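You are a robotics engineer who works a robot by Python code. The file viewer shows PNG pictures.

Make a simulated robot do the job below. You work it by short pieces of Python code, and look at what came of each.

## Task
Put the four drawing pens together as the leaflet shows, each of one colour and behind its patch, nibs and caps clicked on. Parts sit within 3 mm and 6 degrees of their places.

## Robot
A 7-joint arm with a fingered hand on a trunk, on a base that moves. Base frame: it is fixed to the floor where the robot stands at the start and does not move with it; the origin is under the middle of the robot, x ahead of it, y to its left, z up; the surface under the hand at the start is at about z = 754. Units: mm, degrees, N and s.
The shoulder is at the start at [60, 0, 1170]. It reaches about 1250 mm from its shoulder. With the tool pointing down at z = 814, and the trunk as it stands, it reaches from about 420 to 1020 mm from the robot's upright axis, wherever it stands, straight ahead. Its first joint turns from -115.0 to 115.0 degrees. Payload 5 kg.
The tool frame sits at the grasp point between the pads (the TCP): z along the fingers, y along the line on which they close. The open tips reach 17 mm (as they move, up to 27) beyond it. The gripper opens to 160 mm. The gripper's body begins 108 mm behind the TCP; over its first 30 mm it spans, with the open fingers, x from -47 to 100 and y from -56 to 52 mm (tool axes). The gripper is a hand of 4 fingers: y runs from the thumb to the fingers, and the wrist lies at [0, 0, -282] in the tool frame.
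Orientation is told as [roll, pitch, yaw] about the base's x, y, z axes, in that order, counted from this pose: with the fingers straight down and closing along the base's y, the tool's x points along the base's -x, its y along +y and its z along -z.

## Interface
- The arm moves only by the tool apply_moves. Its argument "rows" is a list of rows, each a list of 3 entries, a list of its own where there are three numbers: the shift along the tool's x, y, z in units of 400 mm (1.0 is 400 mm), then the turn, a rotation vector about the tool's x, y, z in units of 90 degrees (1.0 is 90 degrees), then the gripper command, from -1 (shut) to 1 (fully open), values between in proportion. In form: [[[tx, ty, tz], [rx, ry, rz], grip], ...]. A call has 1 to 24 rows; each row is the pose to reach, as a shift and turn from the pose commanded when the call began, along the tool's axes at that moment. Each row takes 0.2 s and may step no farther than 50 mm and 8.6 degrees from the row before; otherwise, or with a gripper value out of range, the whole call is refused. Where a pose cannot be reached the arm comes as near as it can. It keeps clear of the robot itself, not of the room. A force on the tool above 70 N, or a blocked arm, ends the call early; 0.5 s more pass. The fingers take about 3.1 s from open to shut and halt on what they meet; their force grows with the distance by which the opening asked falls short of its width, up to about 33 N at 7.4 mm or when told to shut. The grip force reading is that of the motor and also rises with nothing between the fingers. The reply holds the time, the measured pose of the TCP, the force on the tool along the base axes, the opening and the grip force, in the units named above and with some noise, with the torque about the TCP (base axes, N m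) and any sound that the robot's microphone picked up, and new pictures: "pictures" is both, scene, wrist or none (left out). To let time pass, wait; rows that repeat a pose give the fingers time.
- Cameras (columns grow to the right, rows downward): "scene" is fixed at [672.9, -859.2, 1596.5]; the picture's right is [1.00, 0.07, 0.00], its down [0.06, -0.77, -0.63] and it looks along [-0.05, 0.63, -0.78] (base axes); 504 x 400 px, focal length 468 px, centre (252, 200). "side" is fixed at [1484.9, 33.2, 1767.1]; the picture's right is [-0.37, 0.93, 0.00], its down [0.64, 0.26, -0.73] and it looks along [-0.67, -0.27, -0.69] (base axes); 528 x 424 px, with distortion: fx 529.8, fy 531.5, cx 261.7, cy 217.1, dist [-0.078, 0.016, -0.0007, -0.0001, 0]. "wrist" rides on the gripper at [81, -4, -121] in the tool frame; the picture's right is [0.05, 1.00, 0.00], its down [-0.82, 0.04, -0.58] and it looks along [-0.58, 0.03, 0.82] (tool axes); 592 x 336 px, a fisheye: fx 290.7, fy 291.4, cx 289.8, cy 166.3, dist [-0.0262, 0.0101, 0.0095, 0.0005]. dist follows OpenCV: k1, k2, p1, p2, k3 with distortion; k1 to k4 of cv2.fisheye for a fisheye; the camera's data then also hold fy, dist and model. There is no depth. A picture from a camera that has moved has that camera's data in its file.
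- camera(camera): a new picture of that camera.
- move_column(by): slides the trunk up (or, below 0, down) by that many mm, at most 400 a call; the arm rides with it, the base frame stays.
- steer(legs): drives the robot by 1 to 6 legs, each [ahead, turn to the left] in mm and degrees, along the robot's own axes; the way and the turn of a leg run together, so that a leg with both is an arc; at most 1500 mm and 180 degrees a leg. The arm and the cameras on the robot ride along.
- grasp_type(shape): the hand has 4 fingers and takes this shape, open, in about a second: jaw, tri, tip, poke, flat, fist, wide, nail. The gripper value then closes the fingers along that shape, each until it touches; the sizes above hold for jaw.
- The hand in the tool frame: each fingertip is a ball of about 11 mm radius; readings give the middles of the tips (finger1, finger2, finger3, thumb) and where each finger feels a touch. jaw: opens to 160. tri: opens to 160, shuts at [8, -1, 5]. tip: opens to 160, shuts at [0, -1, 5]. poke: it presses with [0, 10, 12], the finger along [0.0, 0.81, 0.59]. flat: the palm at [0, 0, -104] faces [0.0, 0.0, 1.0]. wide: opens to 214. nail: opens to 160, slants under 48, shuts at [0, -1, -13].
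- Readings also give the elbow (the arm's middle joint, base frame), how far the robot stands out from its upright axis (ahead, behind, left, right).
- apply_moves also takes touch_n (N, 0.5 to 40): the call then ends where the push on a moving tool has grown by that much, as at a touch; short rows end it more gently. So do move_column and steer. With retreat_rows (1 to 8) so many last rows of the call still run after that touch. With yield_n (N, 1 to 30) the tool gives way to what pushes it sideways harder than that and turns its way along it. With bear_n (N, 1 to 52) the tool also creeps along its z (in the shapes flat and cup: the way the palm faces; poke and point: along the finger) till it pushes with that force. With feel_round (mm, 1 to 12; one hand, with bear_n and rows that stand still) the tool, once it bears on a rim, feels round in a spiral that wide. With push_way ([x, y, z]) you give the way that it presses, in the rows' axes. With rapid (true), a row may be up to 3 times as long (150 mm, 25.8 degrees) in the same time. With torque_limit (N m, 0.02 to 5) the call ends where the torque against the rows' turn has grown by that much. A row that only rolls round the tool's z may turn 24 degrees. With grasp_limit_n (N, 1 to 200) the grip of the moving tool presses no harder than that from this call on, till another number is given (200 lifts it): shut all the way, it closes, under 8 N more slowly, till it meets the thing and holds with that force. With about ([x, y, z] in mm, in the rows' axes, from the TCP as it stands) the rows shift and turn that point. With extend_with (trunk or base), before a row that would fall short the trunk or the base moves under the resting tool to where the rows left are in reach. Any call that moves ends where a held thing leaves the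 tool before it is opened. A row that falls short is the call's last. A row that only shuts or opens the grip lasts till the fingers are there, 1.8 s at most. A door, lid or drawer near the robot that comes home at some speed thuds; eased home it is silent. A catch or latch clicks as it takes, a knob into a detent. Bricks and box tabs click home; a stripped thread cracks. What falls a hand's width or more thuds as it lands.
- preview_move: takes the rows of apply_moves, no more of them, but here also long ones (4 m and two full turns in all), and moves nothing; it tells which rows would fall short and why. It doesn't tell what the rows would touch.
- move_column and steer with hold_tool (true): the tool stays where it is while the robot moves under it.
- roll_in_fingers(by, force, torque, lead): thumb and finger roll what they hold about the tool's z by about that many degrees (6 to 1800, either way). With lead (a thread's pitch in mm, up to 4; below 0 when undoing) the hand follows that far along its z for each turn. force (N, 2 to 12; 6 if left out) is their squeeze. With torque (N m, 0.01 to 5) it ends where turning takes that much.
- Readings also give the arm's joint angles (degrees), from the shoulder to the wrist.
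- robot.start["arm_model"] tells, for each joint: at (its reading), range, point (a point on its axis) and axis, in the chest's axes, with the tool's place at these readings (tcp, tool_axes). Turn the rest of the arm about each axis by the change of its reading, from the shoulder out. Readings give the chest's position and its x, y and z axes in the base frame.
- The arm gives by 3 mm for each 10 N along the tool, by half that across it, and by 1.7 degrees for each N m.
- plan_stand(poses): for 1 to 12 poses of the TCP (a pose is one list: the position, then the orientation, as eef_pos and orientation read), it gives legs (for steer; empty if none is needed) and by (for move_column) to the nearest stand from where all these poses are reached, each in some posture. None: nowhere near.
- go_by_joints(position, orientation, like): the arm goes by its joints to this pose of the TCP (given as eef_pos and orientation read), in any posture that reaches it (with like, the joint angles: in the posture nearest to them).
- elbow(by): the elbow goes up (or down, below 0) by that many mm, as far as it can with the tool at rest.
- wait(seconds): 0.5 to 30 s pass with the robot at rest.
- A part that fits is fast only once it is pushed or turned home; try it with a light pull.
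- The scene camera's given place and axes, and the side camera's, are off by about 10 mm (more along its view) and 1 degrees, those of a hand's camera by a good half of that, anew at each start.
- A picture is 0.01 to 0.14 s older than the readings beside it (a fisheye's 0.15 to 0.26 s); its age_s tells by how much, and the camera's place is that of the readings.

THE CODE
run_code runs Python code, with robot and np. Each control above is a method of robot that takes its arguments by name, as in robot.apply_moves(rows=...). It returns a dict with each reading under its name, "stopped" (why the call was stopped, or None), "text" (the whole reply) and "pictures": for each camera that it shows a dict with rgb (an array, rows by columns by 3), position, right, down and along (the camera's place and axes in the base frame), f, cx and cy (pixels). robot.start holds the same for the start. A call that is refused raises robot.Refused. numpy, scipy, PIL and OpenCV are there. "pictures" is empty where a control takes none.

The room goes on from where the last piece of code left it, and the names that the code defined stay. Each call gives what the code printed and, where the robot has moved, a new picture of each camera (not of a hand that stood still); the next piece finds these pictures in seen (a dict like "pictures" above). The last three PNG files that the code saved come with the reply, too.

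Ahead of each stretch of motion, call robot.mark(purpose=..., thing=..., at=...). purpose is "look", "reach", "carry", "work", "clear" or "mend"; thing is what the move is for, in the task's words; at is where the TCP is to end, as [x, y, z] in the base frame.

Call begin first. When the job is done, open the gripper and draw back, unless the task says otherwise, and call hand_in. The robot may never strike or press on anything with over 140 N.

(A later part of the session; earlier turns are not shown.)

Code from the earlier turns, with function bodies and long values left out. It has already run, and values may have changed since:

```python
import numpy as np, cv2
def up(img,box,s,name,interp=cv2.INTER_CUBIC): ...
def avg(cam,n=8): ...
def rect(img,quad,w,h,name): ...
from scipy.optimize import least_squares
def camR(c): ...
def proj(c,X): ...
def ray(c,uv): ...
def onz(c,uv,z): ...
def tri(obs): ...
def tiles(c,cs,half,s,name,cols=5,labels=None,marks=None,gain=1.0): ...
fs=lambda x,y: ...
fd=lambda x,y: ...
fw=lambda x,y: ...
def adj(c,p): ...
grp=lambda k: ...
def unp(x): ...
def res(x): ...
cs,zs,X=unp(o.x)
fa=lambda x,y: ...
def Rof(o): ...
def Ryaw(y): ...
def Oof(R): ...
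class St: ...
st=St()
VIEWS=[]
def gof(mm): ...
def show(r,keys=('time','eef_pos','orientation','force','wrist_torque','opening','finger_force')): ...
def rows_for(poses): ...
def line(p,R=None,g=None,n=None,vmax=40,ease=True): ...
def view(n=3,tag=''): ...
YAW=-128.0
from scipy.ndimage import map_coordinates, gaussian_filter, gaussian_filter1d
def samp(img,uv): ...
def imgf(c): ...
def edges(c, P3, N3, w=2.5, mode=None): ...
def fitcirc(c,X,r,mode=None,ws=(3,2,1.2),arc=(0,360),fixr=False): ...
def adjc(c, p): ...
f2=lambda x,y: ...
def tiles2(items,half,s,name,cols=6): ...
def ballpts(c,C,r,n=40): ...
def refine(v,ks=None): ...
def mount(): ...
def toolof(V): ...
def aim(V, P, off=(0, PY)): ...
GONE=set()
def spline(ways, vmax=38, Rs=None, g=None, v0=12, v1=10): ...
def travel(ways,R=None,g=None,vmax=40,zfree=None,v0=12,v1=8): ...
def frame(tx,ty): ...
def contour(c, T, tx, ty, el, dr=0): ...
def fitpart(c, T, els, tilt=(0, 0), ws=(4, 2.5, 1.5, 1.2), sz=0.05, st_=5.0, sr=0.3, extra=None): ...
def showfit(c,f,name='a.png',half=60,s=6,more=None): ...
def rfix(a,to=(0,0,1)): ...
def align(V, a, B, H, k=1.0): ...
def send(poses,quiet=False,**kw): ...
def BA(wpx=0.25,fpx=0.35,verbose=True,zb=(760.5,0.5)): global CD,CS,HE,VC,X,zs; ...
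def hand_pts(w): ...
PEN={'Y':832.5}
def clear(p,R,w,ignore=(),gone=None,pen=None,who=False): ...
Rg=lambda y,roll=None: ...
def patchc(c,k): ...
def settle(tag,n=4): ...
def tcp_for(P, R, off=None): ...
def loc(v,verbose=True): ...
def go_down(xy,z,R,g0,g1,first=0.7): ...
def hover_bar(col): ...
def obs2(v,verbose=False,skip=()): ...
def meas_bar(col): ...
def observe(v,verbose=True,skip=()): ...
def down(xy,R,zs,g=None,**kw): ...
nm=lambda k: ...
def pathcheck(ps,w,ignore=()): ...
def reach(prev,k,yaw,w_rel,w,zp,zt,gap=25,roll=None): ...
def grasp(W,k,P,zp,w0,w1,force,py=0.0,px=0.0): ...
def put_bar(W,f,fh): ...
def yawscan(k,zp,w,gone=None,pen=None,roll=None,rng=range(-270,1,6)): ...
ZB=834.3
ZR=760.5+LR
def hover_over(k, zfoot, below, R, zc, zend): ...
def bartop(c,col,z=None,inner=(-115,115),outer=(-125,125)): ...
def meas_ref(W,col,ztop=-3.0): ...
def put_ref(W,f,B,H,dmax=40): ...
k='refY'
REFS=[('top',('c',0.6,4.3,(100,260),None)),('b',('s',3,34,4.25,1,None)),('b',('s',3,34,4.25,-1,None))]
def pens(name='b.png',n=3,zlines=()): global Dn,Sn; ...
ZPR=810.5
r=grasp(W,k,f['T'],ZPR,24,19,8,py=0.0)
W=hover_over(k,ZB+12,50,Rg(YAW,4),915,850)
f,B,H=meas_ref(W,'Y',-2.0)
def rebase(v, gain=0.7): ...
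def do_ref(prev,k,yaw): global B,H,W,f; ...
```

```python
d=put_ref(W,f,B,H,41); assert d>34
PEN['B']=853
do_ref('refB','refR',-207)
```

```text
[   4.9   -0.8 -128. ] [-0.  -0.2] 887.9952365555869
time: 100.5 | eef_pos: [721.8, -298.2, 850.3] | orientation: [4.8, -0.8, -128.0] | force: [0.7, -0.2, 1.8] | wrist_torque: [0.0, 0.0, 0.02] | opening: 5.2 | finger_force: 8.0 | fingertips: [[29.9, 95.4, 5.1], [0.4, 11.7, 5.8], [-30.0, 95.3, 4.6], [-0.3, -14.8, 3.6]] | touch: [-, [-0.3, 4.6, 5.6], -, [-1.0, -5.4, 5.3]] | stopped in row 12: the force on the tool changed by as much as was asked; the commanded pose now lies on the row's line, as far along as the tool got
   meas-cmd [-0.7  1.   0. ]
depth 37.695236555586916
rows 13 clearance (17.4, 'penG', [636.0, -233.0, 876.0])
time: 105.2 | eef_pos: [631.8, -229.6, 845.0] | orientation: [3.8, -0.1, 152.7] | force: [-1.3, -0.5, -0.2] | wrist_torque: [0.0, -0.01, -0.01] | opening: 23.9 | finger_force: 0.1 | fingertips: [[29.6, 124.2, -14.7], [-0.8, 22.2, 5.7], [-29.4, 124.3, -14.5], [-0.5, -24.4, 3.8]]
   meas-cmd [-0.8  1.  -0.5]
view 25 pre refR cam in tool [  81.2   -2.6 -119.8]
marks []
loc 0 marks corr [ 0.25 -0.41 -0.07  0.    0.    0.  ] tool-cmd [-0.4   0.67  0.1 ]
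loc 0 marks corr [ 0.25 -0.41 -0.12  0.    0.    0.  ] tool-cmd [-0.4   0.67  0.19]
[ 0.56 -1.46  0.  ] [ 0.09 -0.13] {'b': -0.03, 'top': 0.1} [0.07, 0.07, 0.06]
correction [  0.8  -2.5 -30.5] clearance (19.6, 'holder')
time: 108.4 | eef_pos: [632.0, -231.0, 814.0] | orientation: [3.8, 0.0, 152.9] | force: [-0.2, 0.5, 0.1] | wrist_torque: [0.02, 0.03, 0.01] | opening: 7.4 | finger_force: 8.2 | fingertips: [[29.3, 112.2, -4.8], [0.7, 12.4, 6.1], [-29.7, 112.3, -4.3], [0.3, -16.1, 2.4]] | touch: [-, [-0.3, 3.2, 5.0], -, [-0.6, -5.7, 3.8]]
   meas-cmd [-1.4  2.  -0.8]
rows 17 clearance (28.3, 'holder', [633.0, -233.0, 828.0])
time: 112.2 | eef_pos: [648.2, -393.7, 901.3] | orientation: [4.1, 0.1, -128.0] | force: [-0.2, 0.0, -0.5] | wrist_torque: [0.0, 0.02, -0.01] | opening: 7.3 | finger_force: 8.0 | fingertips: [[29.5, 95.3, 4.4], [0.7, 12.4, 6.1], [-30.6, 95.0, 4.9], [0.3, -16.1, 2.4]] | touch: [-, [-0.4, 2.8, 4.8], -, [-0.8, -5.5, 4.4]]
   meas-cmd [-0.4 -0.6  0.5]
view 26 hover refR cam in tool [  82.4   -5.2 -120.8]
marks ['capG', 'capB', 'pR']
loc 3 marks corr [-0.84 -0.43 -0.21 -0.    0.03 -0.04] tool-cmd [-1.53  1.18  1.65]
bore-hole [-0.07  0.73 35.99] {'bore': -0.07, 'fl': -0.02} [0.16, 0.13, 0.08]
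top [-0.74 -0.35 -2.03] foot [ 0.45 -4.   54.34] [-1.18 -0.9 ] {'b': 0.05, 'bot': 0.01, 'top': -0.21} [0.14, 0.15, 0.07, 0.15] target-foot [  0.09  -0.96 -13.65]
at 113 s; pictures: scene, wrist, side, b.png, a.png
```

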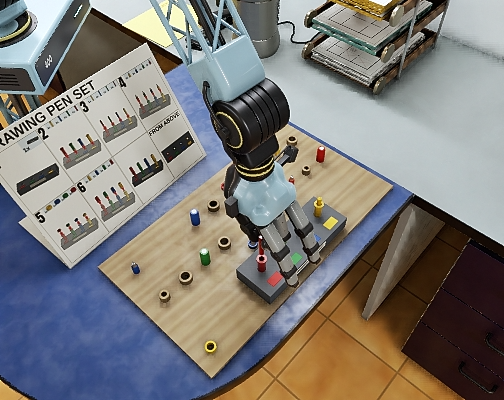

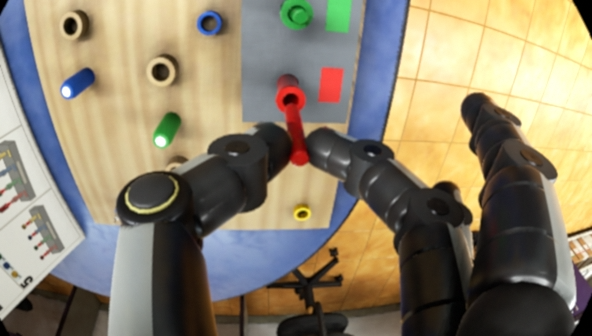

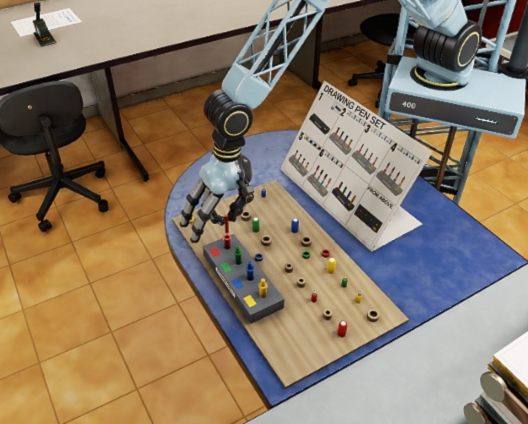

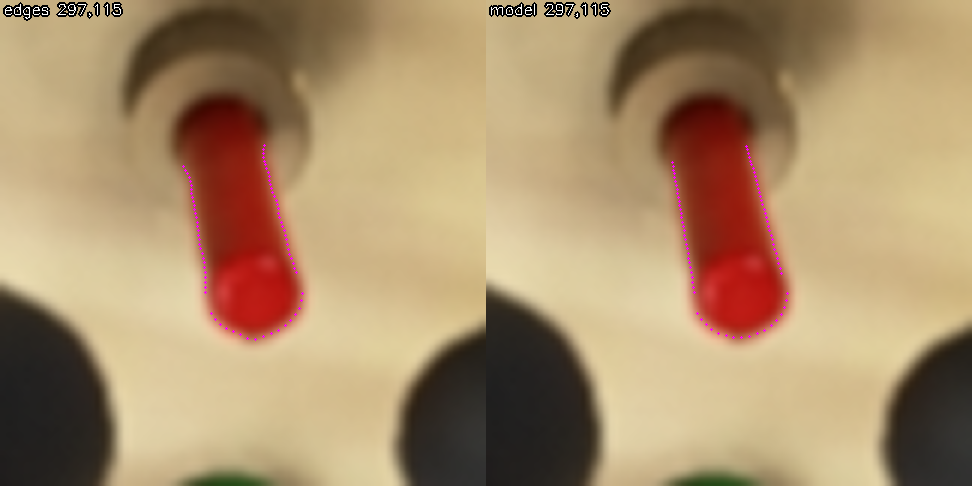

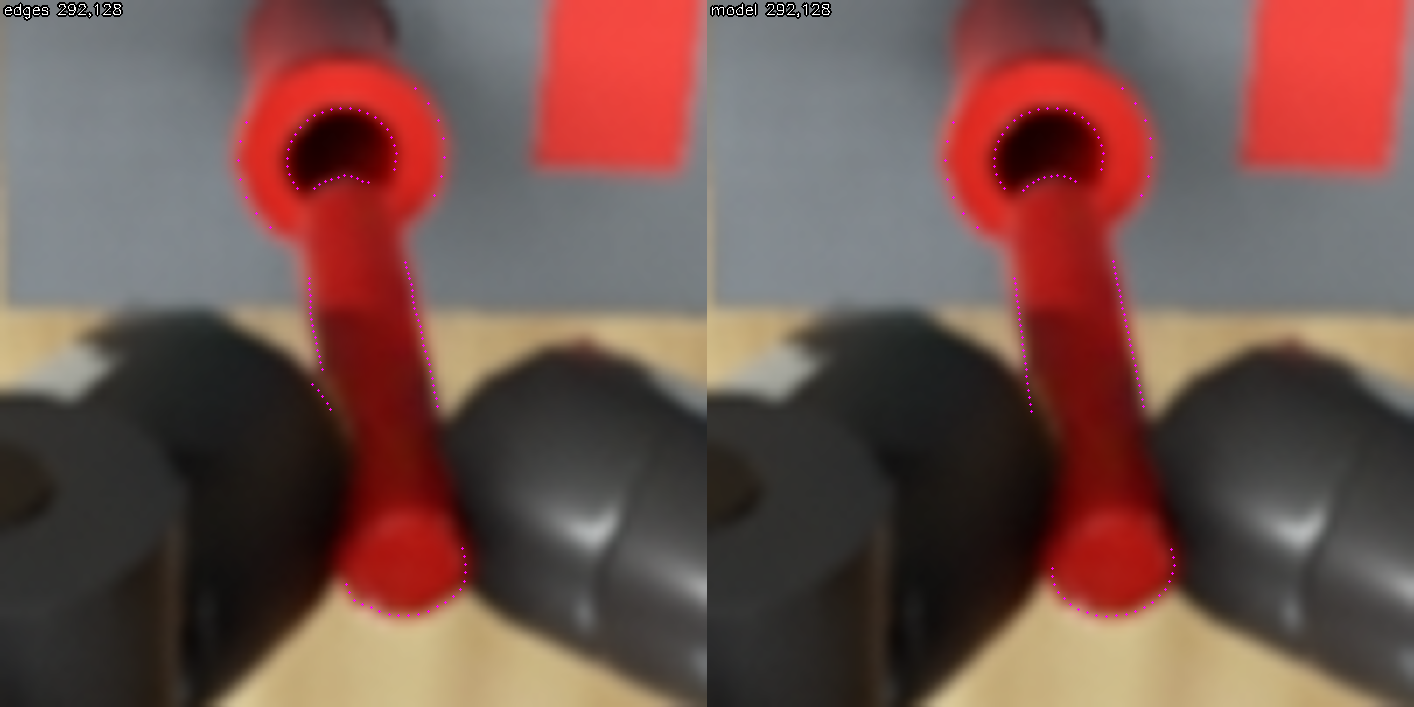

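```python
d=put_ref(W,f,B,H,41); PEN['R']=853
BA()
it=[]
for v_ in (0,1,6,7,13,14,15,17,18,21,22,23,25):
    c=adjc(loc(v_,False),HE) if v_ not in VC else VC[v_]
    for kk in ('nibR','nibG','nibB','nibY'):
        uv=proj(c,[*X[kk][:2],778])[0]; dist=np.linalg.norm(X[kk]-c['position'])
        if 15<uv[0]<577 and 15<uv[1]<320 and dist<270: it.append((c,uv,f'{v_}{kk}',np.vstack([proj(c,[*X[kk][:2],z]) for z in (760.5,770.5,780.5,790.5,800.5)])))
print(len(it)); tiles2(it[:20],28,5,'a.png',5)
for kk in ('nibB','nibR','nibG','nibY'): print(kk,yawscan(kk,777,26,roll=3.5,rng=range(-270,61,6)))
```

```text
[   3.7   -1.  -128. ] [ 0.9 -0.4] 887.1409684196652
time: 115.7 | eef_pos: [649.2, -392.9, 849.7] | orientation: [3.6, -1.0, -128.2] | force: [0.2, -0.9, 2.1] | wrist_torque: [-0.01, -0.03, -0.02] | opening: 7.0 | finger_force: 8.1 | fingertips: [[29.5, 95.3, 4.4], [0.7, 12.4, 6.1], [-30.4, 94.7, 4.5], [0.5, -14.7, 3.2]] | touch: [-, [1.3, 5.2, 6.8], -, [0.3, -6.4, 4.5]] | stopped in row 12: the force on the tool changed by as much as was asked; the commanded pose now lies on the row's line, as far along as the tool got
   meas-cmd [-0.2  0.5  0. ]
depth 37.44096841966518
HE [-6.01  0.42  4.61 -0.76  0.27  0.14] sd [0.46 0.67 0.84 0.06 0.07 0.07] S [ 4.98 -5.59  6.04 -0.51  0.89  0.03] D [ 2.25 -0.19  0.51 -0.22  0.58 -0.37]
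{'bar': 824.4, 'brd': 760.5, 'cap': 802.9, 'hol': 798.3, 'nib': 795.7, 'ref': 817.7, 'rin': 770.4}
view corr {16: [0.13, -0.65, 0.23, -0.02, 0.01, 0.05], 19: [-0.73, 0.83, 0.31, 0.04, 0.07, -0.02], 21: [0.47, 0.25, -0.03, 0.01, -0.02, 0.0], 22: [-0.08, 0.08, -0.12, 0.01, 0.0, 0.0], 23: [0.02, 0.23, -0.45, -0.01, 0.02, 0.08], 24: [0.24, -0.04, -0.12, 0.0, -0.02, 0.01], 26: [-0.74, -0.33, -0.08, -0.03, 0.01, -0.04]}
rms px [0.18, 0.21, 0.07, 0.08, 0.08, 0.04, 0.07, 0.06, 0.06, 0.11, 0.1, 0.12, 0.03, 0.06, 0.09, 0.06, 0.1, 0.05, 0.03, 0.12, 0.05, 0.13]
17
nibB -270:14 -264:18 -258:24 -252:31 -246:39 -240:47 -234:53 -228:57 -222:61 -216:65 -210:68 -204:63 -198:55 -192:48 -186:40 -180:31 -174:23 -168:15 -162:6 -156:-3 -150:-8 -144:-8 -138:-6 -132:2 -126:-3 -120:-8 -114:-8 -108:-8 -102:-6 -96:-1 -90:-5 -84:-8 -78:-8 -72:-8 -66:-3 -60:-3 -54:6 -48:18 -42:27 -36:29 -30:22 -24:20 -18:23 -12:30 -6:40 0:34 6:27 12:21 18:15 24:11 30:9 36:7 42:6 48:7 54:9 60:8
nibR -270:-3 -264:-12 -258:-12 -252:-8 -246:1 -240:-4 -234:-5 -228:-0 -222:1 -216:1 -210:2 -204:-4 -198:-5 -192:-10 -186:-12 -180:-12 -174:-12 -168:-12 -162:-12 -156:-12 -150:-12 -144:-12 -138:-12 -132:-12 -126:-12 -120:-12 -114:-8 -108:1 -102:9 -96:17 -90:19 -84:17 -78:14 -72:11 -66:0 -60:-10 -54:-12 -48:-10 -42:1 -36:1 -30:-7 -24:-12 -18:-12 -12:-3 -6:-2 0:-9 6:-12 12:-3 18:2 24:-6 30:-12 36:-12 42:-7 48:1 54:1 60:-9
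nibG -270:19 -264:13 -258:5 -252:-0 -246:-1 -240:-2 -234:-7 -228:-11 -222:-13 -216:-13 -210:-12 -204:-8 -198:-4 -192:1 -186:-4 -180:-8 -174:-8 -168:-1 -162:2 -156:-6 -150:-12 -144:-12 -138:-8 -132:-1 -126:2 -120:-6 -114:-11 -108:-12 -102:-8 -96:-0 -90:-4 -84:-6 -78:-8 -72:-6 -66:-3 -60:-7 -54:-9 -48:-13 -42:-16 -36:-16 -30:-14 -24:-10 -18:-8 -12:-3 -6:4 0:9 6:14 12:18 18:22 24:26 30:23 36:19 42:16 48:15 54:14 60:16
nibY -270:17 -264:14 -258:11 -252:8 -246:1 -240:-9 -234:-12 -228:-11 -222:-9 -216:-9 -210:-8 -204:-12 -198:-12 -192:-3 -186:-2 -180:-9 -174:-12 -168:-3 -162:6 -156:-3 -150:-8 -144:-12 -138:-7 -132:1 -126:1 -120:-9 -114:-12 -108:-12 -102:-6 -96:2 -90:-3 -84:-12 -78:-12 -72:-8 -66:2 -60:-0 -54:-4 -48:-7 -42:-9 -36:-9 -30:-8 -24:-5 -18:-2 -12:3 -6:8 0:12 6:15 12:19 18:22 24:25 30:27 36:29 42:27 48:26 54:26 60:26
at 116 s; pictures: scene, wrist, side, a.png
```

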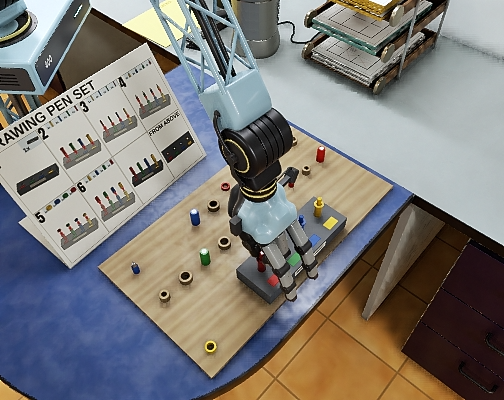

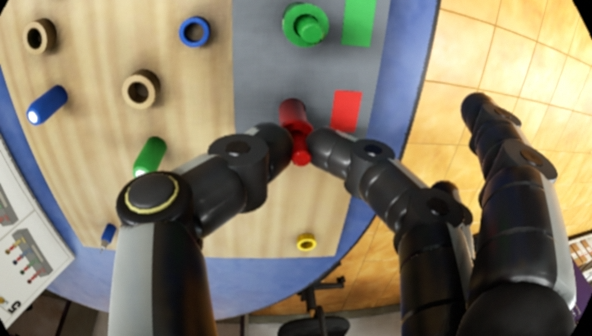

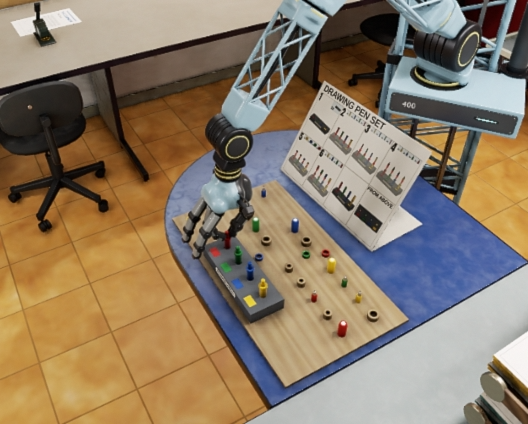

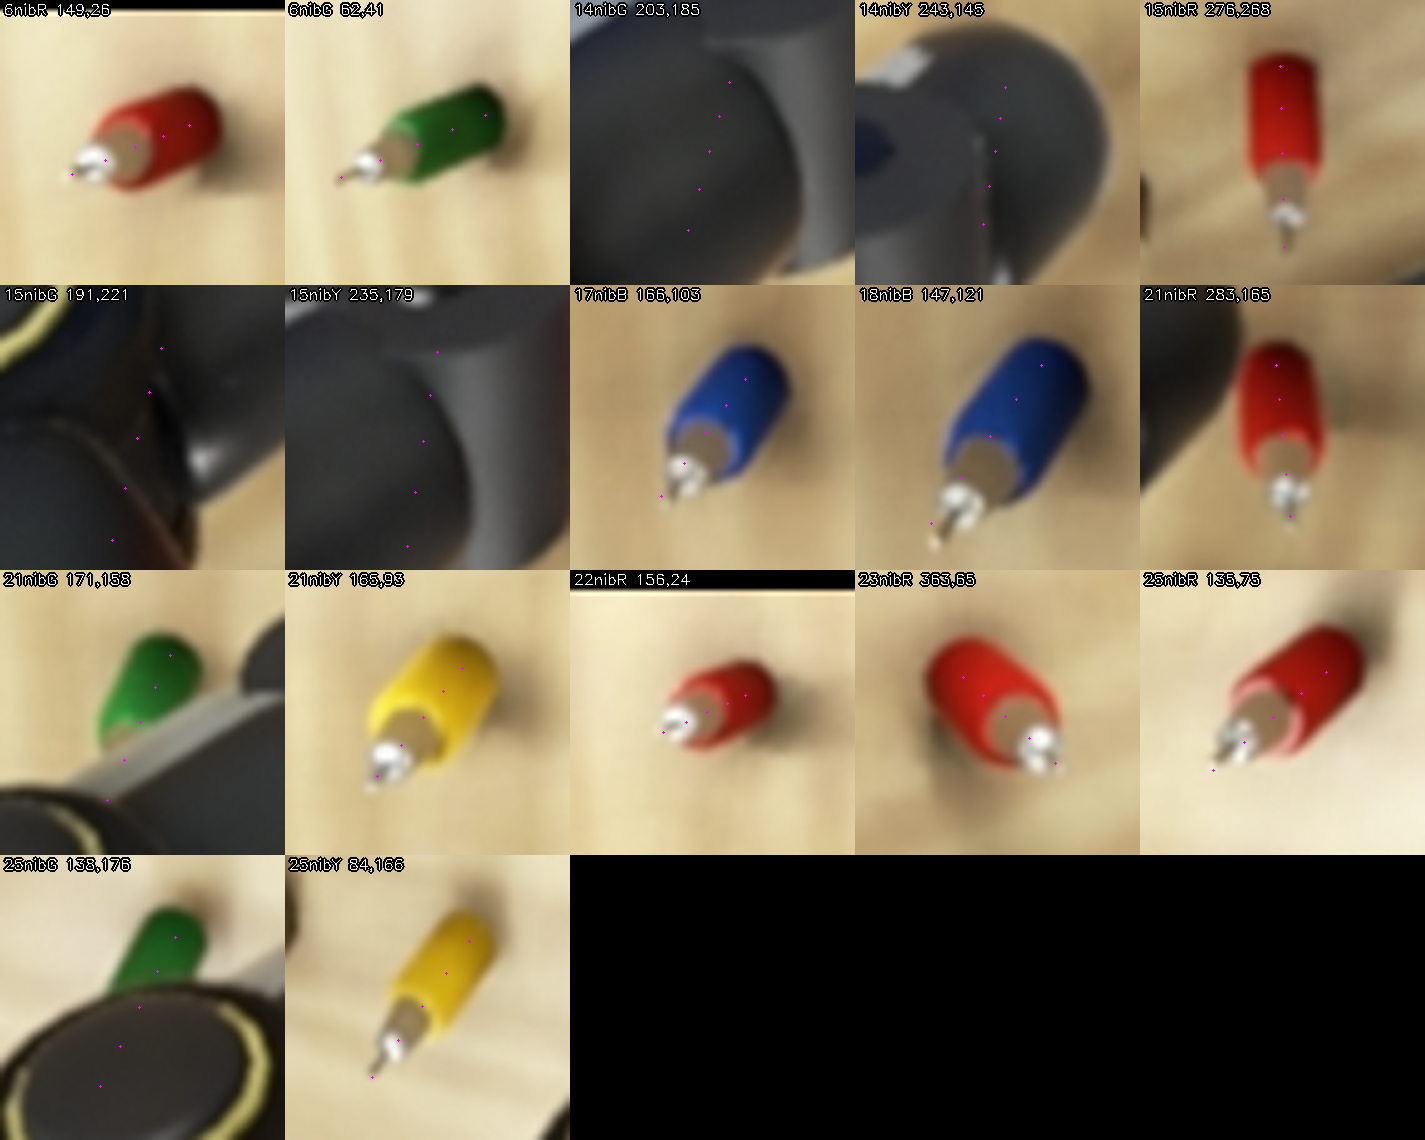

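```python
for kk in ('nibR','nibG','nibB','nibY'): X[kk][2]=795.7
ZPN=777.0
k='nibB'; reach('refR',k,-180,22,28,ZPN,885,gap=22,roll=3.5); W=rebase(len(VIEWS)-1)
c=adjc(W,HE)
NIBS=[('b',('s',3,21,6.5,1,None)),('b',('s',3,21,6.5,-1,None)),('b',('c',24,6.5,(-70,70),None))]
f=fitpart(c,[*X[k][:2],784.5],NIBS,st_=0.01,ws=(6,3,1.5,1.2)); print((f['T']-X[k]).round(2),f['dr'],f['rms'])
showfit(c,f,half=32,s=10,more=np.vstack([proj(c,[*f['T'][:2],z]) for z in (784.5,790.5,795.5,800.5)]))
pens(zlines=(834.3,852.3))
```

```text
rows 12 clearance (42.5, 'penG', [648.0, -393.0, 868.0])
time: 120.2 | eef_pos: [388.1, -395.1, 822.8] | orientation: [3.4, -0.2, -180.0] | force: [-0.4, 0.3, 0.0] | wrist_torque: [0.03, 0.02, -0.01] | opening: 25.4 | finger_force: 0.1 | fingertips: [[30.2, 124.8, -15.0], [-0.2, 24.3, 6.7], [-29.8, 123.2, -12.8], [0.0, -25.0, 5.1]]
   meas-cmd [-1.8 -0.2  0.6]
view 27 pre nibB cam in tool [  80.2   -5.7 -120.7]
marks []
loc 0 marks corr [ 0.66 -0.59 -0.76  0.    0.    0.  ] tool-cmd [-1.14  0.99  1.34]
loc 0 marks corr [ 0.66 -0.59 -0.52  0.    0.    0.  ] tool-cmd [-1.14  0.99  0.85]
[ -1.28  -0.95 -11.2 ] {'b': 0.12} [0.03, 0.06, 0.04]
at 121 s; pictures: scene, wrist, side, a.png, b.png
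```

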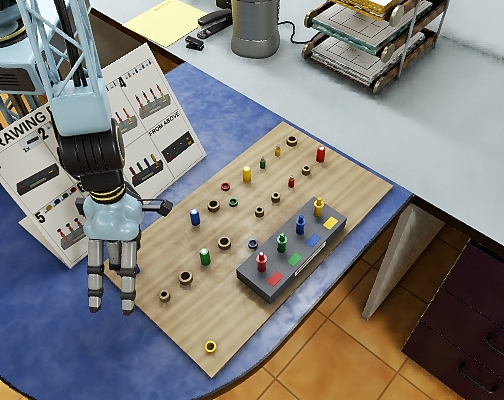

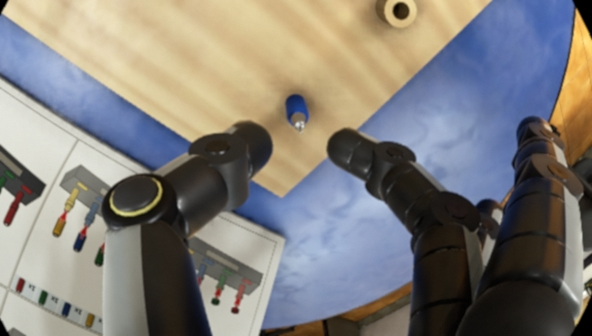

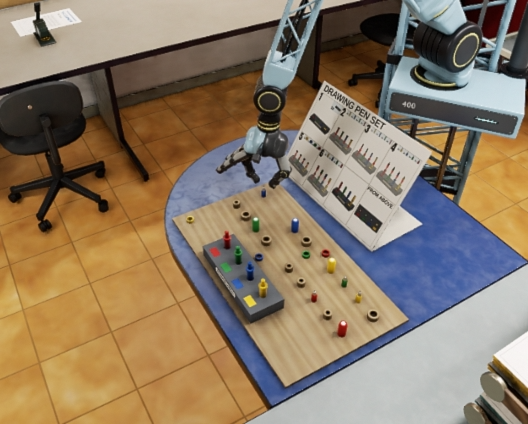

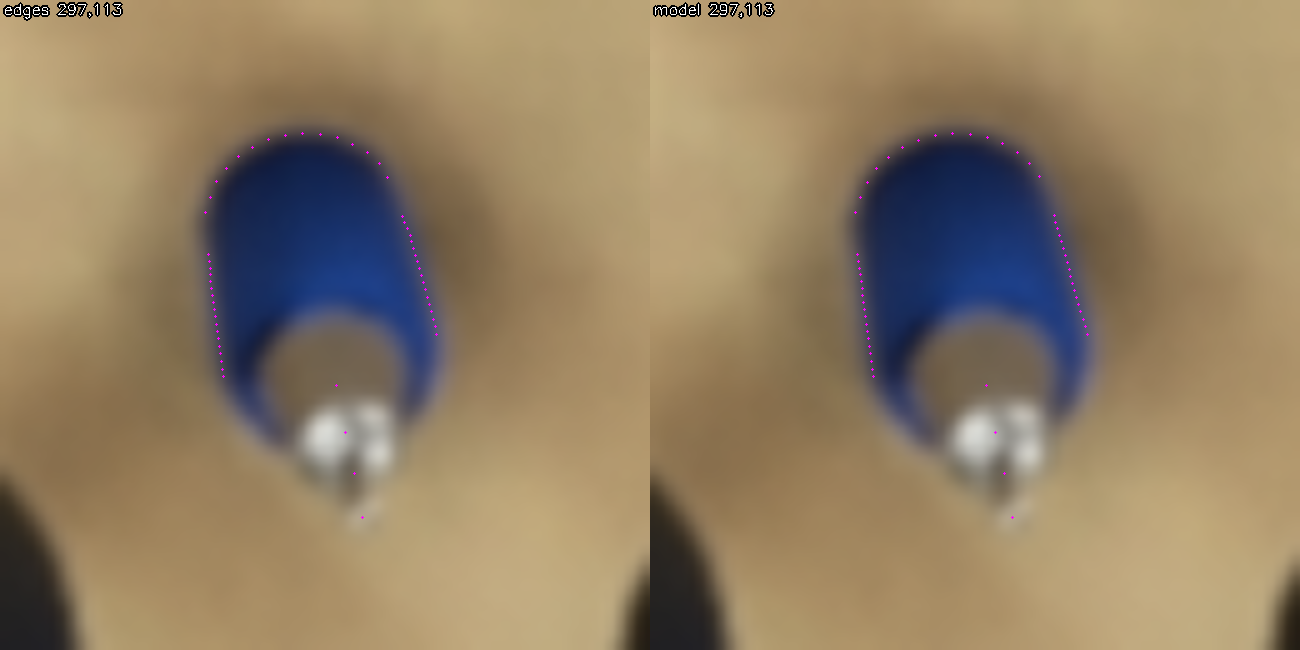

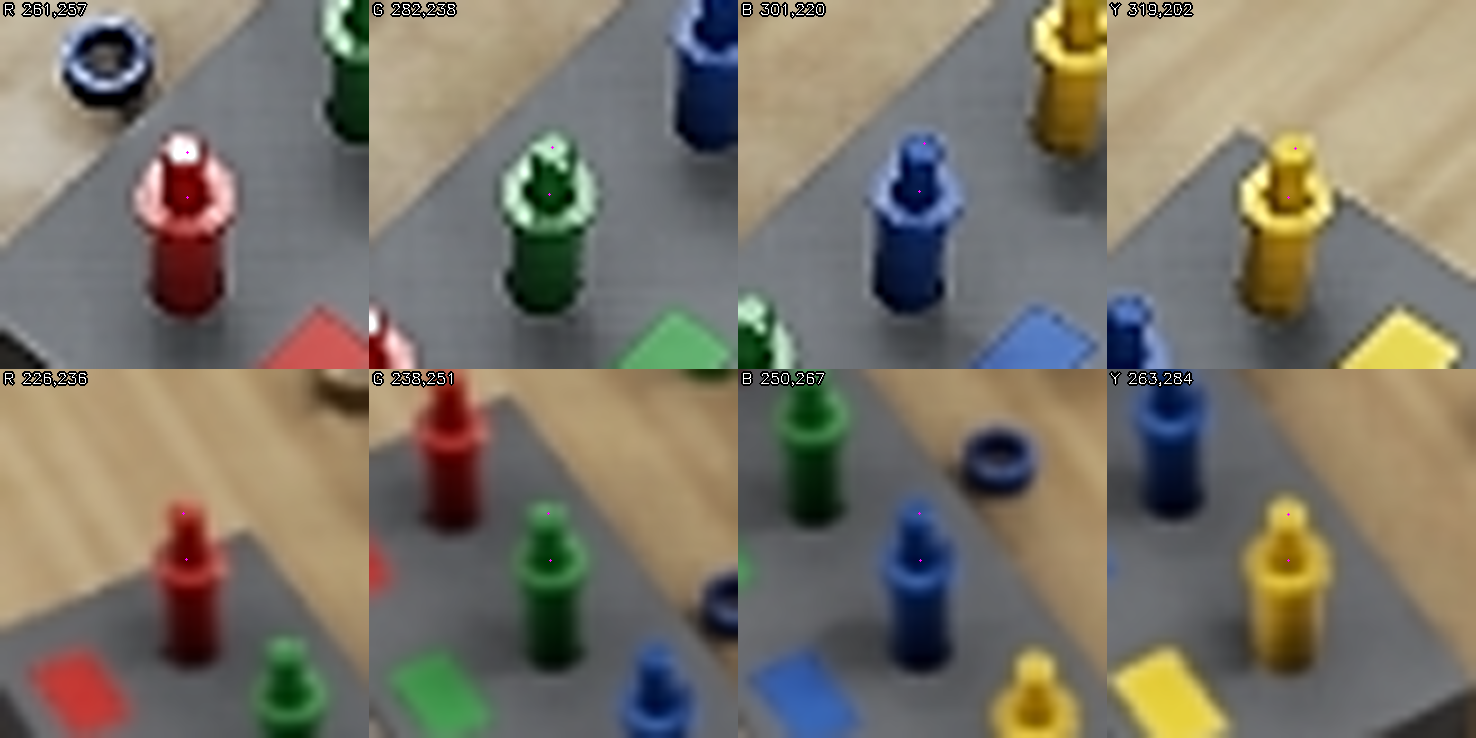

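```python
ZT=852.3
NIBS=[('b',('s',3,21,6.6,1,None)),('b',('s',3,21,6.6,-1,None)),('b',('c',24,6.6,(-70,70),None))]
fc=fitpart(c,f['T'],NIBS+[('cone',('c',0,4.6,(-80,80),None))],st_=0.01,ws=(2,1.5,1.2),sr=1); print(fc['dr'],fc['rms'],fc['T']-f['T'])
r=grasp(W,k,f['T'],ZPN,28,22,16,py=0.0); assert 7<r['opening']<14
V=view(3,'grip '+k); up(V['rgb'],(220,70,380,220),6,'b.png')
W=hover_over(k,ZT+12,16.5,Rg(YAW,3.5),905,855)
up(W['rgb'],(220,60,380,210),6,'a.png')
```

```text
{'b': 0.0, 'cone': 0.14} [0.03, 0.07, 0.05, 0.19] [ 0.07973549  0.02318341 -0.00166826]
correction [ -0.1  -2.3 -42.3] clearance (32.6, 'colrefG')
time: 123.3 | eef_pos: [387.8, -396.3, 782.6] | orientation: [3.2, -0.2, -179.7] | force: [0.8, 1.4, 6.1] | wrist_torque: [0.16, -0.01, -0.03] | opening: 10.5 | finger_force: 15.8 | fingertips: [[29.9, 113.7, -5.1], [0.3, 14.0, 5.5], [-30.1, 111.6, -4.9], [0.0, -17.3, 2.3]] | touch: [-, [0.1, 5.9, 5.3], -, [1.2, -10.5, 7.3]]
   meas-cmd [-2.   0.9  2. ]
view 28 grip nibB cam in tool [  81.7   -4.6 -120.5]
rows 15 clearance (37.2, 'penG', [668.0, -315.0, 905.0])
time: 126.7 | eef_pos: [724.1, -297.7, 884.2] | orientation: [3.2, 0.1, -127.9] | force: [0.0, -0.1, 0.0] | wrist_torque: [0.0, 0.0, 0.0] | opening: 10.4 | finger_force: 16.3 | fingertips: [[29.3, 94.4, 5.6], [0.1, 13.0, 5.8], [-29.3, 94.2, 3.8], [0.0, -17.3, 2.3]] | touch: [-, [0.2, 6.0, 4.8], -, [1.5, -7.4, 4.5]]
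   meas-cmd [ 1.4  1.4 -1.1]
view 29 hover nibB cam in tool [  80.7   -4.1 -120.7]
marks ['pR', 'pB']
loc 2 marks corr [-1.17 -0.36 -0.21  0.01  0.02 -0.01] tool-cmd [-0.31  0.95 -0.11]
at 127 s; pictures: scene, wrist, side, b.png, a.png
```

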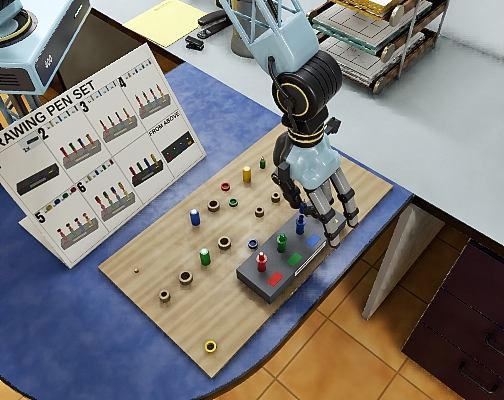

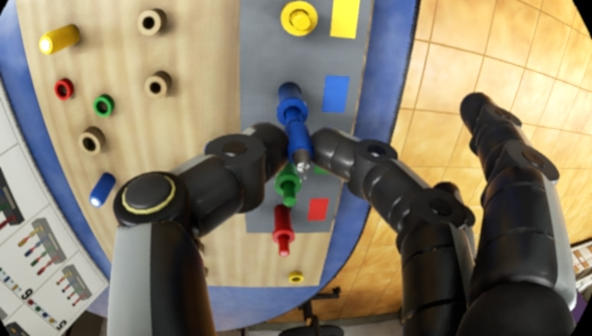

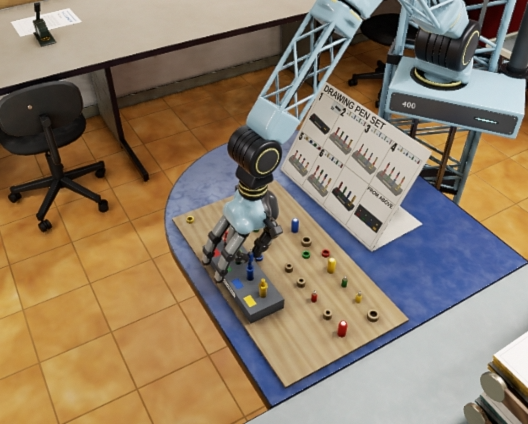

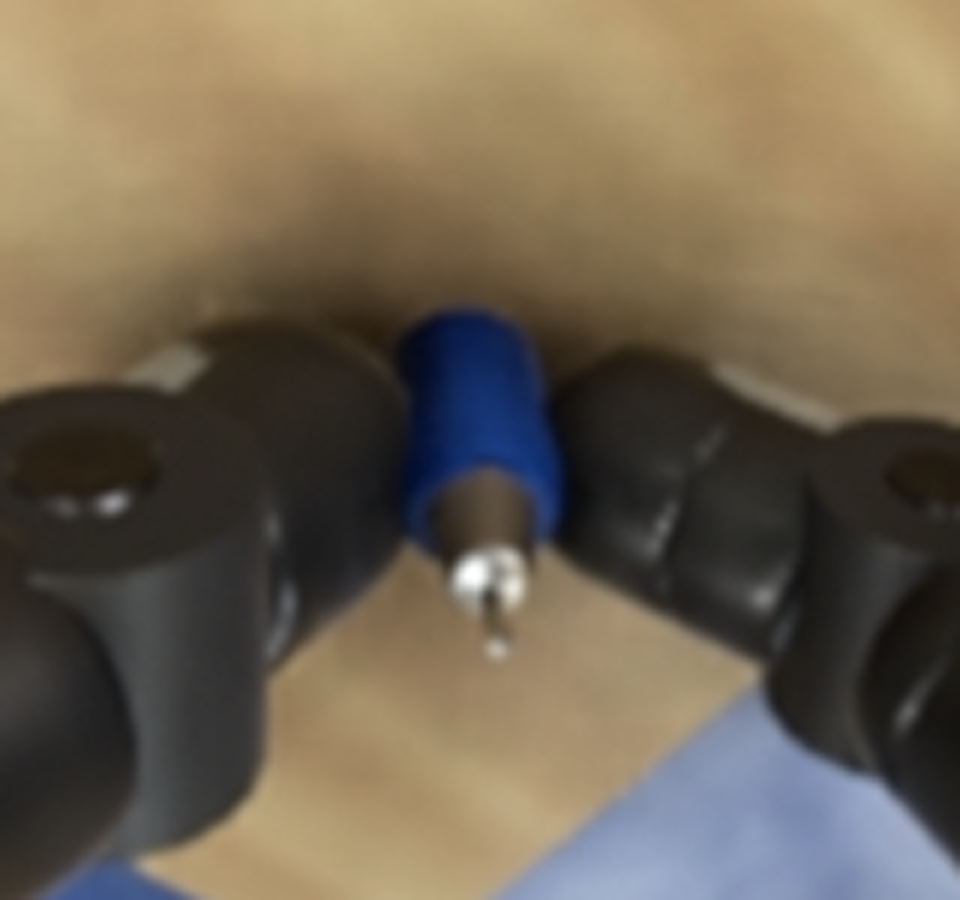

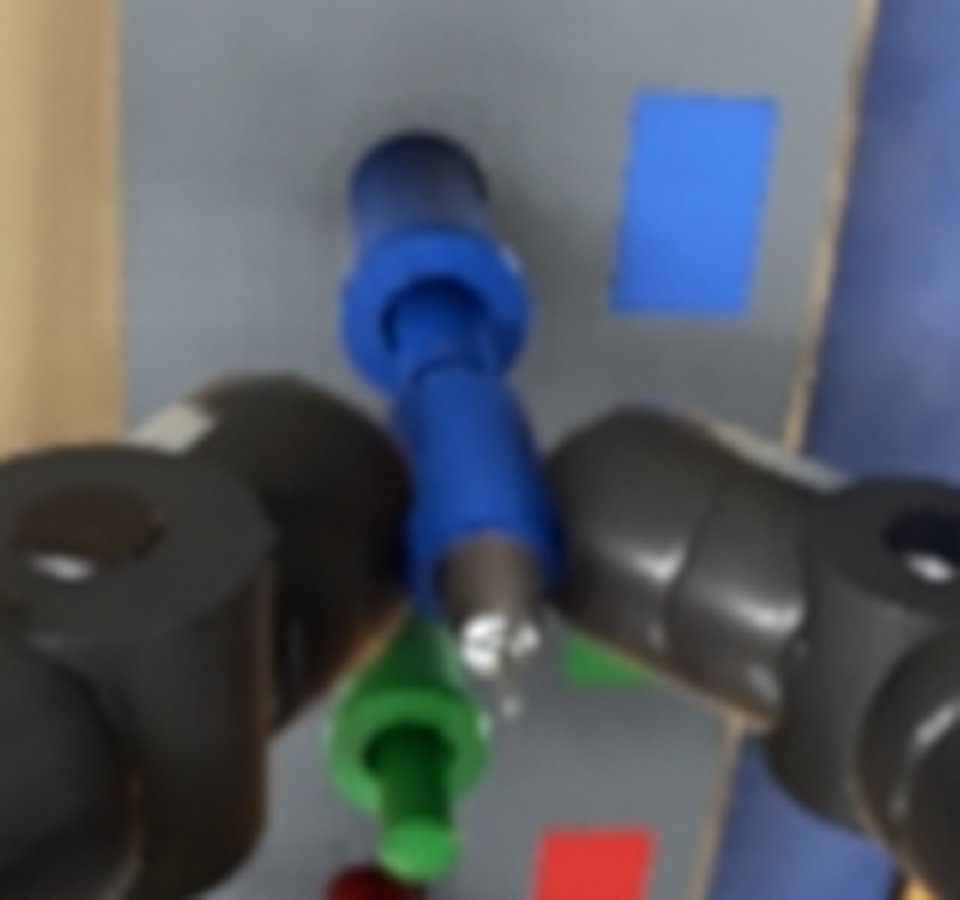

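```python
c=adjc(W,HE); pt,Rt=toolof(W)
def tipdet(c,guess,rad=3):
    img=imgf(c).mean(2); g=gaussian_filter(img,0.8)-gaussian_filter(img,2.5)
    u,v=int(round(guess[0])),int(round(guess[1])); sub=g[v-rad:v+rad+1,u-rad:u+rad+1]; j,i=np.unravel_index(sub.argmax(),sub.shape); u+=i-rad; v+=j-rad
    du=0.5*(g[v,u-1]-g[v,u+1])/(g[v,u-1]-2*g[v,u]+g[v,u+1]); dv=0.5*(g[v-1,u]-g[v+1,u])/(g[v-1,u]-2*g[v,u]+g[v+1,u]); return np.array([u+du,v+dv])
W28=loc(28); c28=adjc(W28,HE); p28,R28=toolof(W28)
NIBH=[('b',('s',6,21,6.6,-1,None)),('b',('s',6,21,6.6,1,None)),('b',('c',24,6.6,(-60,60),None)),('cone',('c',0,4.75,(-80,80),None)),('needle',('s',-15,-11,0.01,1,None))][:4]
f28=fitpart(c28,p28+R28@np.array([0,0,-2.0]),NIBH,ws=(4,2,1.5,1.2),sr=0.1); print('at grip',(R28.T@(f28['T']-p28)).round(2),f28['tilt'].round(2),f28['rms'],f28['T'])
ff=fitpart(c,pt+Rt@(R28.T@(f28['T']-p28)),NIBH,ws=(3,2,1.5,1.2),sr=0.1); print('now',(Rt.T@(ff['T']-pt)).round(2),ff['tilt'].round(2),ff['rms'])
fh=bartop(c,'B',inner=(-80,80),outer=(-115,115)); print('flange-hole',(fh['T']-X['hB']).round(2),fh['rms'])
tiles2([(c28,(300,148),'grip',np.vstack([f28['m'],proj(c28,f28['T']+16*f28['a'])])),(c,(296,140),'edges',np.vstack([ff['e'],fh['e']])),(c,(296,140),'model',np.vstack([ff['m'],fh['m'],proj(c,ff['T']+16*ff['a']),proj(c,[*fh['T'][:2],ZT])]))],45,7,'a.png')
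Sn=adj(avg('scene',3),CS); Dn=adj(avg('side',3),CD); it=[]
tp=np.array(st.r['fingertips'])
for cc in (Sn,Dn): it.append((cc,proj(cc,pt)[0],'',np.vstack([ballpts(cc,pt+Rt@tp[j],rr,16) for j,rr in ((1,11),(3,13))])))
it.append((Sn,(137,271),'peg',None))
tiles2(it,25,10,'b.png')
```

```text
loc 0 marks corr [ 0.37 -0.71 -0.92  0.    0.    0.  ] tool-cmd [-0.59  1.24  1.75]
at grip [ 1.18  0.14 -1.99] [0.69 2.72] [0.27, 0.22, 0.16, 0.09] [ 390.38335001 -396.00325407  784.38431463]
now [ 1.32  0.09 -1.99] [-0.93 -0.47] [0.13, 0.17, 0.21, 0.06]
flange-hole [-0.58 -0.45 35.98] [0.16, 0.27, 0.14]
at 127 s; pictures: a.png, b.png
```

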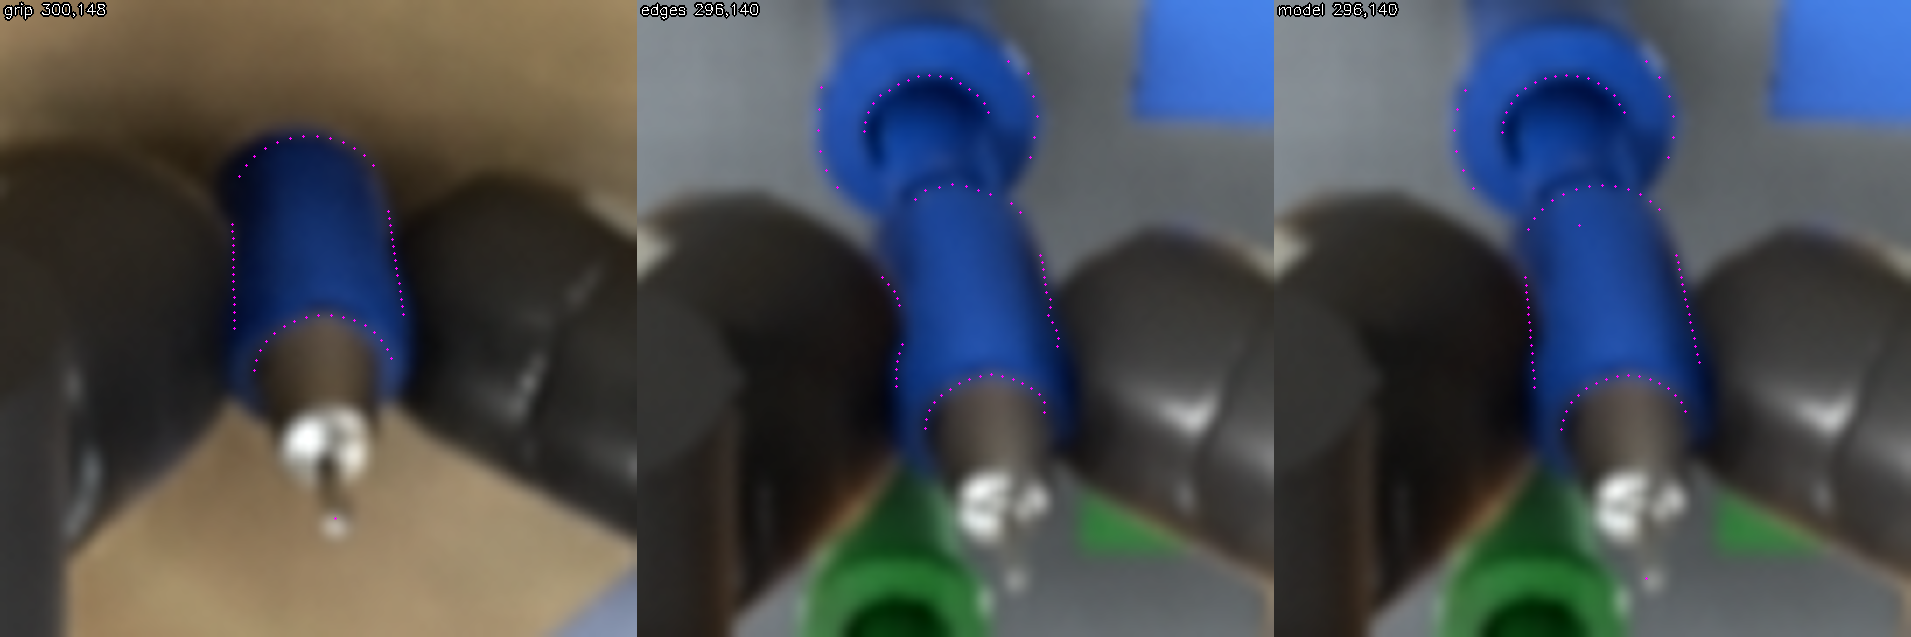

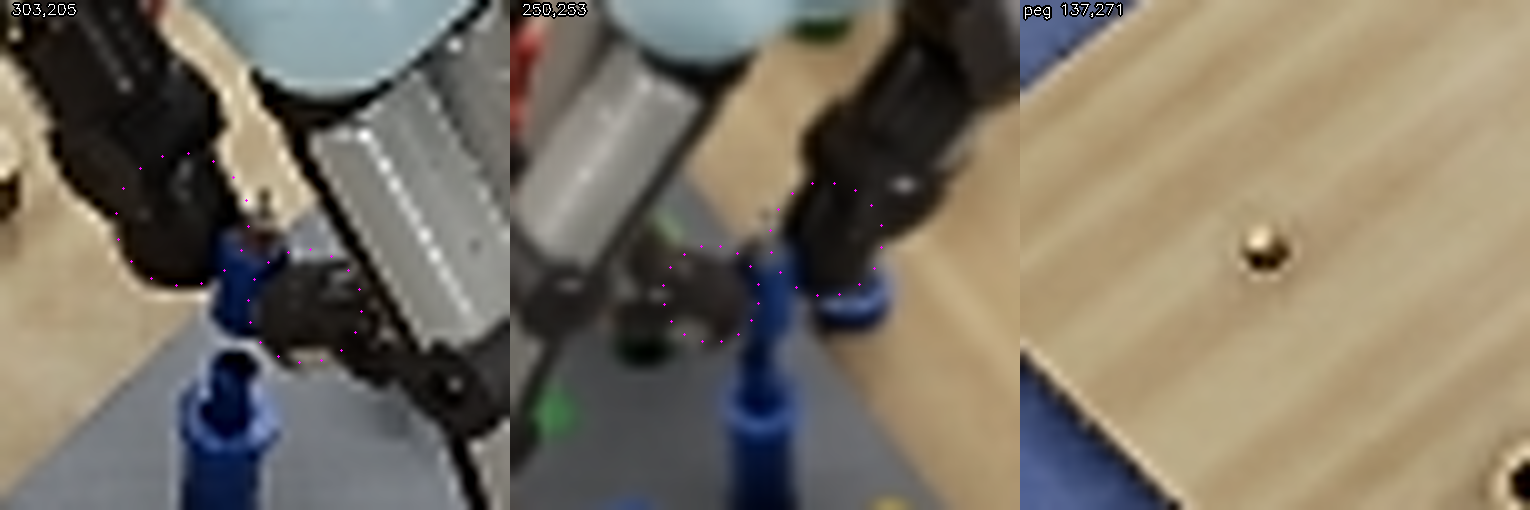

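```python
def fitpart(c,T,els,tilt=(0,0),ws=(4,2.5,1.5,1.2),sz=0.05,st_=5.0,sr=0.3,pts=()):
    G=sorted(set(g for g,e in els)); x=np.r_[T,tilt,np.zeros(len(G))].astype(float); z0=T[2]
    for w in ws:
        E=[]
        for g,el in els:
            P3,U=contour(c,x[:3],x[3],x[4],el,x[5+G.index(g)]); e,s=edges(c,P3,U,w,el[-1]); E.append((e,(s>2.0).astype(float)))
        def res(x,prior=True):
            o=[]
            for (g,el),(e,ok) in zip(els,E):
                P3,U=contour(c,x[:3],x[3],x[4],el,x[5+G.index(g)]); uv=proj(c,P3); Tn=np.gradient(uv,axis=0); n=np.stack([Tn[:,1],-Tn[:,0]],1); n/=np.linalg.norm(n,axis=1)[:,None]
                o.append(((uv-e)*n).sum(1)*ok)
            for d,uv,wt in pts: o.append(np.tile(proj(c,x[:3]-d*frame(x[3],x[4])[2])[0]-uv,wt))
            if not prior: return o
            return np.concatenate(o+[[(x[2]-z0)/sz*0.3,(x[3]-tilt[0])/st_*0.3,(x[4]-tilt[1])/st_*0.3],x[5:]/sr*0.3])
        x=least_squares(res,x,loss='cauchy',f_scale=0.35).x
    e1,e2,a=frame(x[3],x[4])
    return dict(T=x[:3],tilt=x[3:5],a=a,dr={g:round(float(d),2) for g,d in zip(G,x[5:])},e=np.vstack([e[ok>0] for e,ok in E]+[uv for d,uv,wt in pts]),
       m=np.vstack([proj(c,contour(c,x[:3],x[3],x[4],el,x[5+G.index(g)])[0]) for g,el in els]+[proj(c,x[:3]-d*a) for d,uv,wt in pts]),rms=[round(float(np.median(np.abs(o))),2) for o in res(x,False)])
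# height of the needle's tip from the standing nib
c27=adjc(loc(27,False),HE); t27=tipdet(c27,proj(c27,[*f['T'][:2],800.7])[0],2)
zz=np.arange(797,805,0.05); dd=[np.linalg.norm(proj(c27,[*f['T'][:2],z])[0]-t27) for z in zz]; print('tip z',zz[np.argmin(dd)],min(dd))
TIP=16.3
NIBH=[('b',('s',19.5,23,6.6,-1,None)),('b',('s',17,23,6.6,1,None)),('b',('c',24,6.6,(-85,85),None)),('cone',('c',0,4.75,(-80,80),None))]
def fitnib(W,zt,guess=(0,0)):
    c=adjc(W,HE); pt,Rt=toolof(W); T=pt+Rt@np.array([guess[0],guess[1],zt])
    q=fitpart(c,T,NIBH[3:],st_=0.01,ws=(4,2,1.5),sr=0.05); t=tipdet(c,proj(c,q['T']+[0,0,TIP])[0],3)
    f=fitpart(c,q['T'],NIBH,ws=(3,2,1.5,1.2),sr=0.08,pts=[(-TIP,t,6)]); B=f['T']-24*f['a']
    print('top',(Rt.T@(f['T']-pt)).round(2),'foot',(Rt.T@(B-pt)).round(2),'tilt',f['tilt'].round(2),f['rms']); return f,B
f28,B28=fitnib(W28,-2.0,(1,0)); print(B28,f['T'])
ff,B=fitnib(W,-2.0,(1,0))
tiles2([(c28,(300,148),'grip',f28['m']),(c,(296,140),'edges',np.vstack([ff['e'],fh['e']])),(c,(296,140),'model',np.vstack([ff['m'],fh['m'],proj(c,[*fh['T'][:2],ZT])]))],45,7,'a.png')
print('flange-foot',fh['T']-B)
# refill's visible sides
fr=fitpart(c,[*fh['T'][:2],ZT],[('b',('s',8,17,4.25,1,None)),('b',('s',8,17,4.25,-1,None))],st_=0.01,ws=(2,1.5,1.2),sr=0.05); print('refill-flange (tool)',Rt.T@(fr['T']-fh['T']),fr['rms'])
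for col in 'YG':
    q=bartop(c,col,inner=None); z=fitpart(c,[*q['T'][:2],ZT],[('t',('c',0.6,4.2,(0,351) if col=='Y' else (90,270),None))],st_=0.01,ws=(3,2,1.2),sr=0.15); print(col,(q['T']-X['h'+col]).round(2),(z['T']-q['T']).round(2),z['rms'])
```

```text
tip z 800.5499999999968 0.5104817036475038
top [ 0.68 -0.26 -2.01] foot [ 0.22 -1.   21.97] tilt [1.08 1.45] [0.09, 0.0, 0.21, 0.52, 0.03]
[ 389.42867541 -396.21295958  760.39657397] [ 388.6508601  -396.49898076  784.50011075]
top [ 1.03  0.08 -1.99] foot [ 0.73 -1.66 21.94] tilt [ 1.   -0.17] [0.04, 0.0, 0.12, 0.08, 0.04]
flange-foot [ -1.53087803  -2.16552264 -28.88383932]
refill-flange (tool) [ -9.84580482   3.3341803  -17.87930714] [0.0, 0.0]
Y [-0.14 -0.11 35.98] [-0.65  0.77 18.  ] [0.2]
G [-3.000e-02 -7.000e-02  3.598e+01] [ 0.41  0.14 18.  ] [0.12]
at 127 s; pictures: a.png
```

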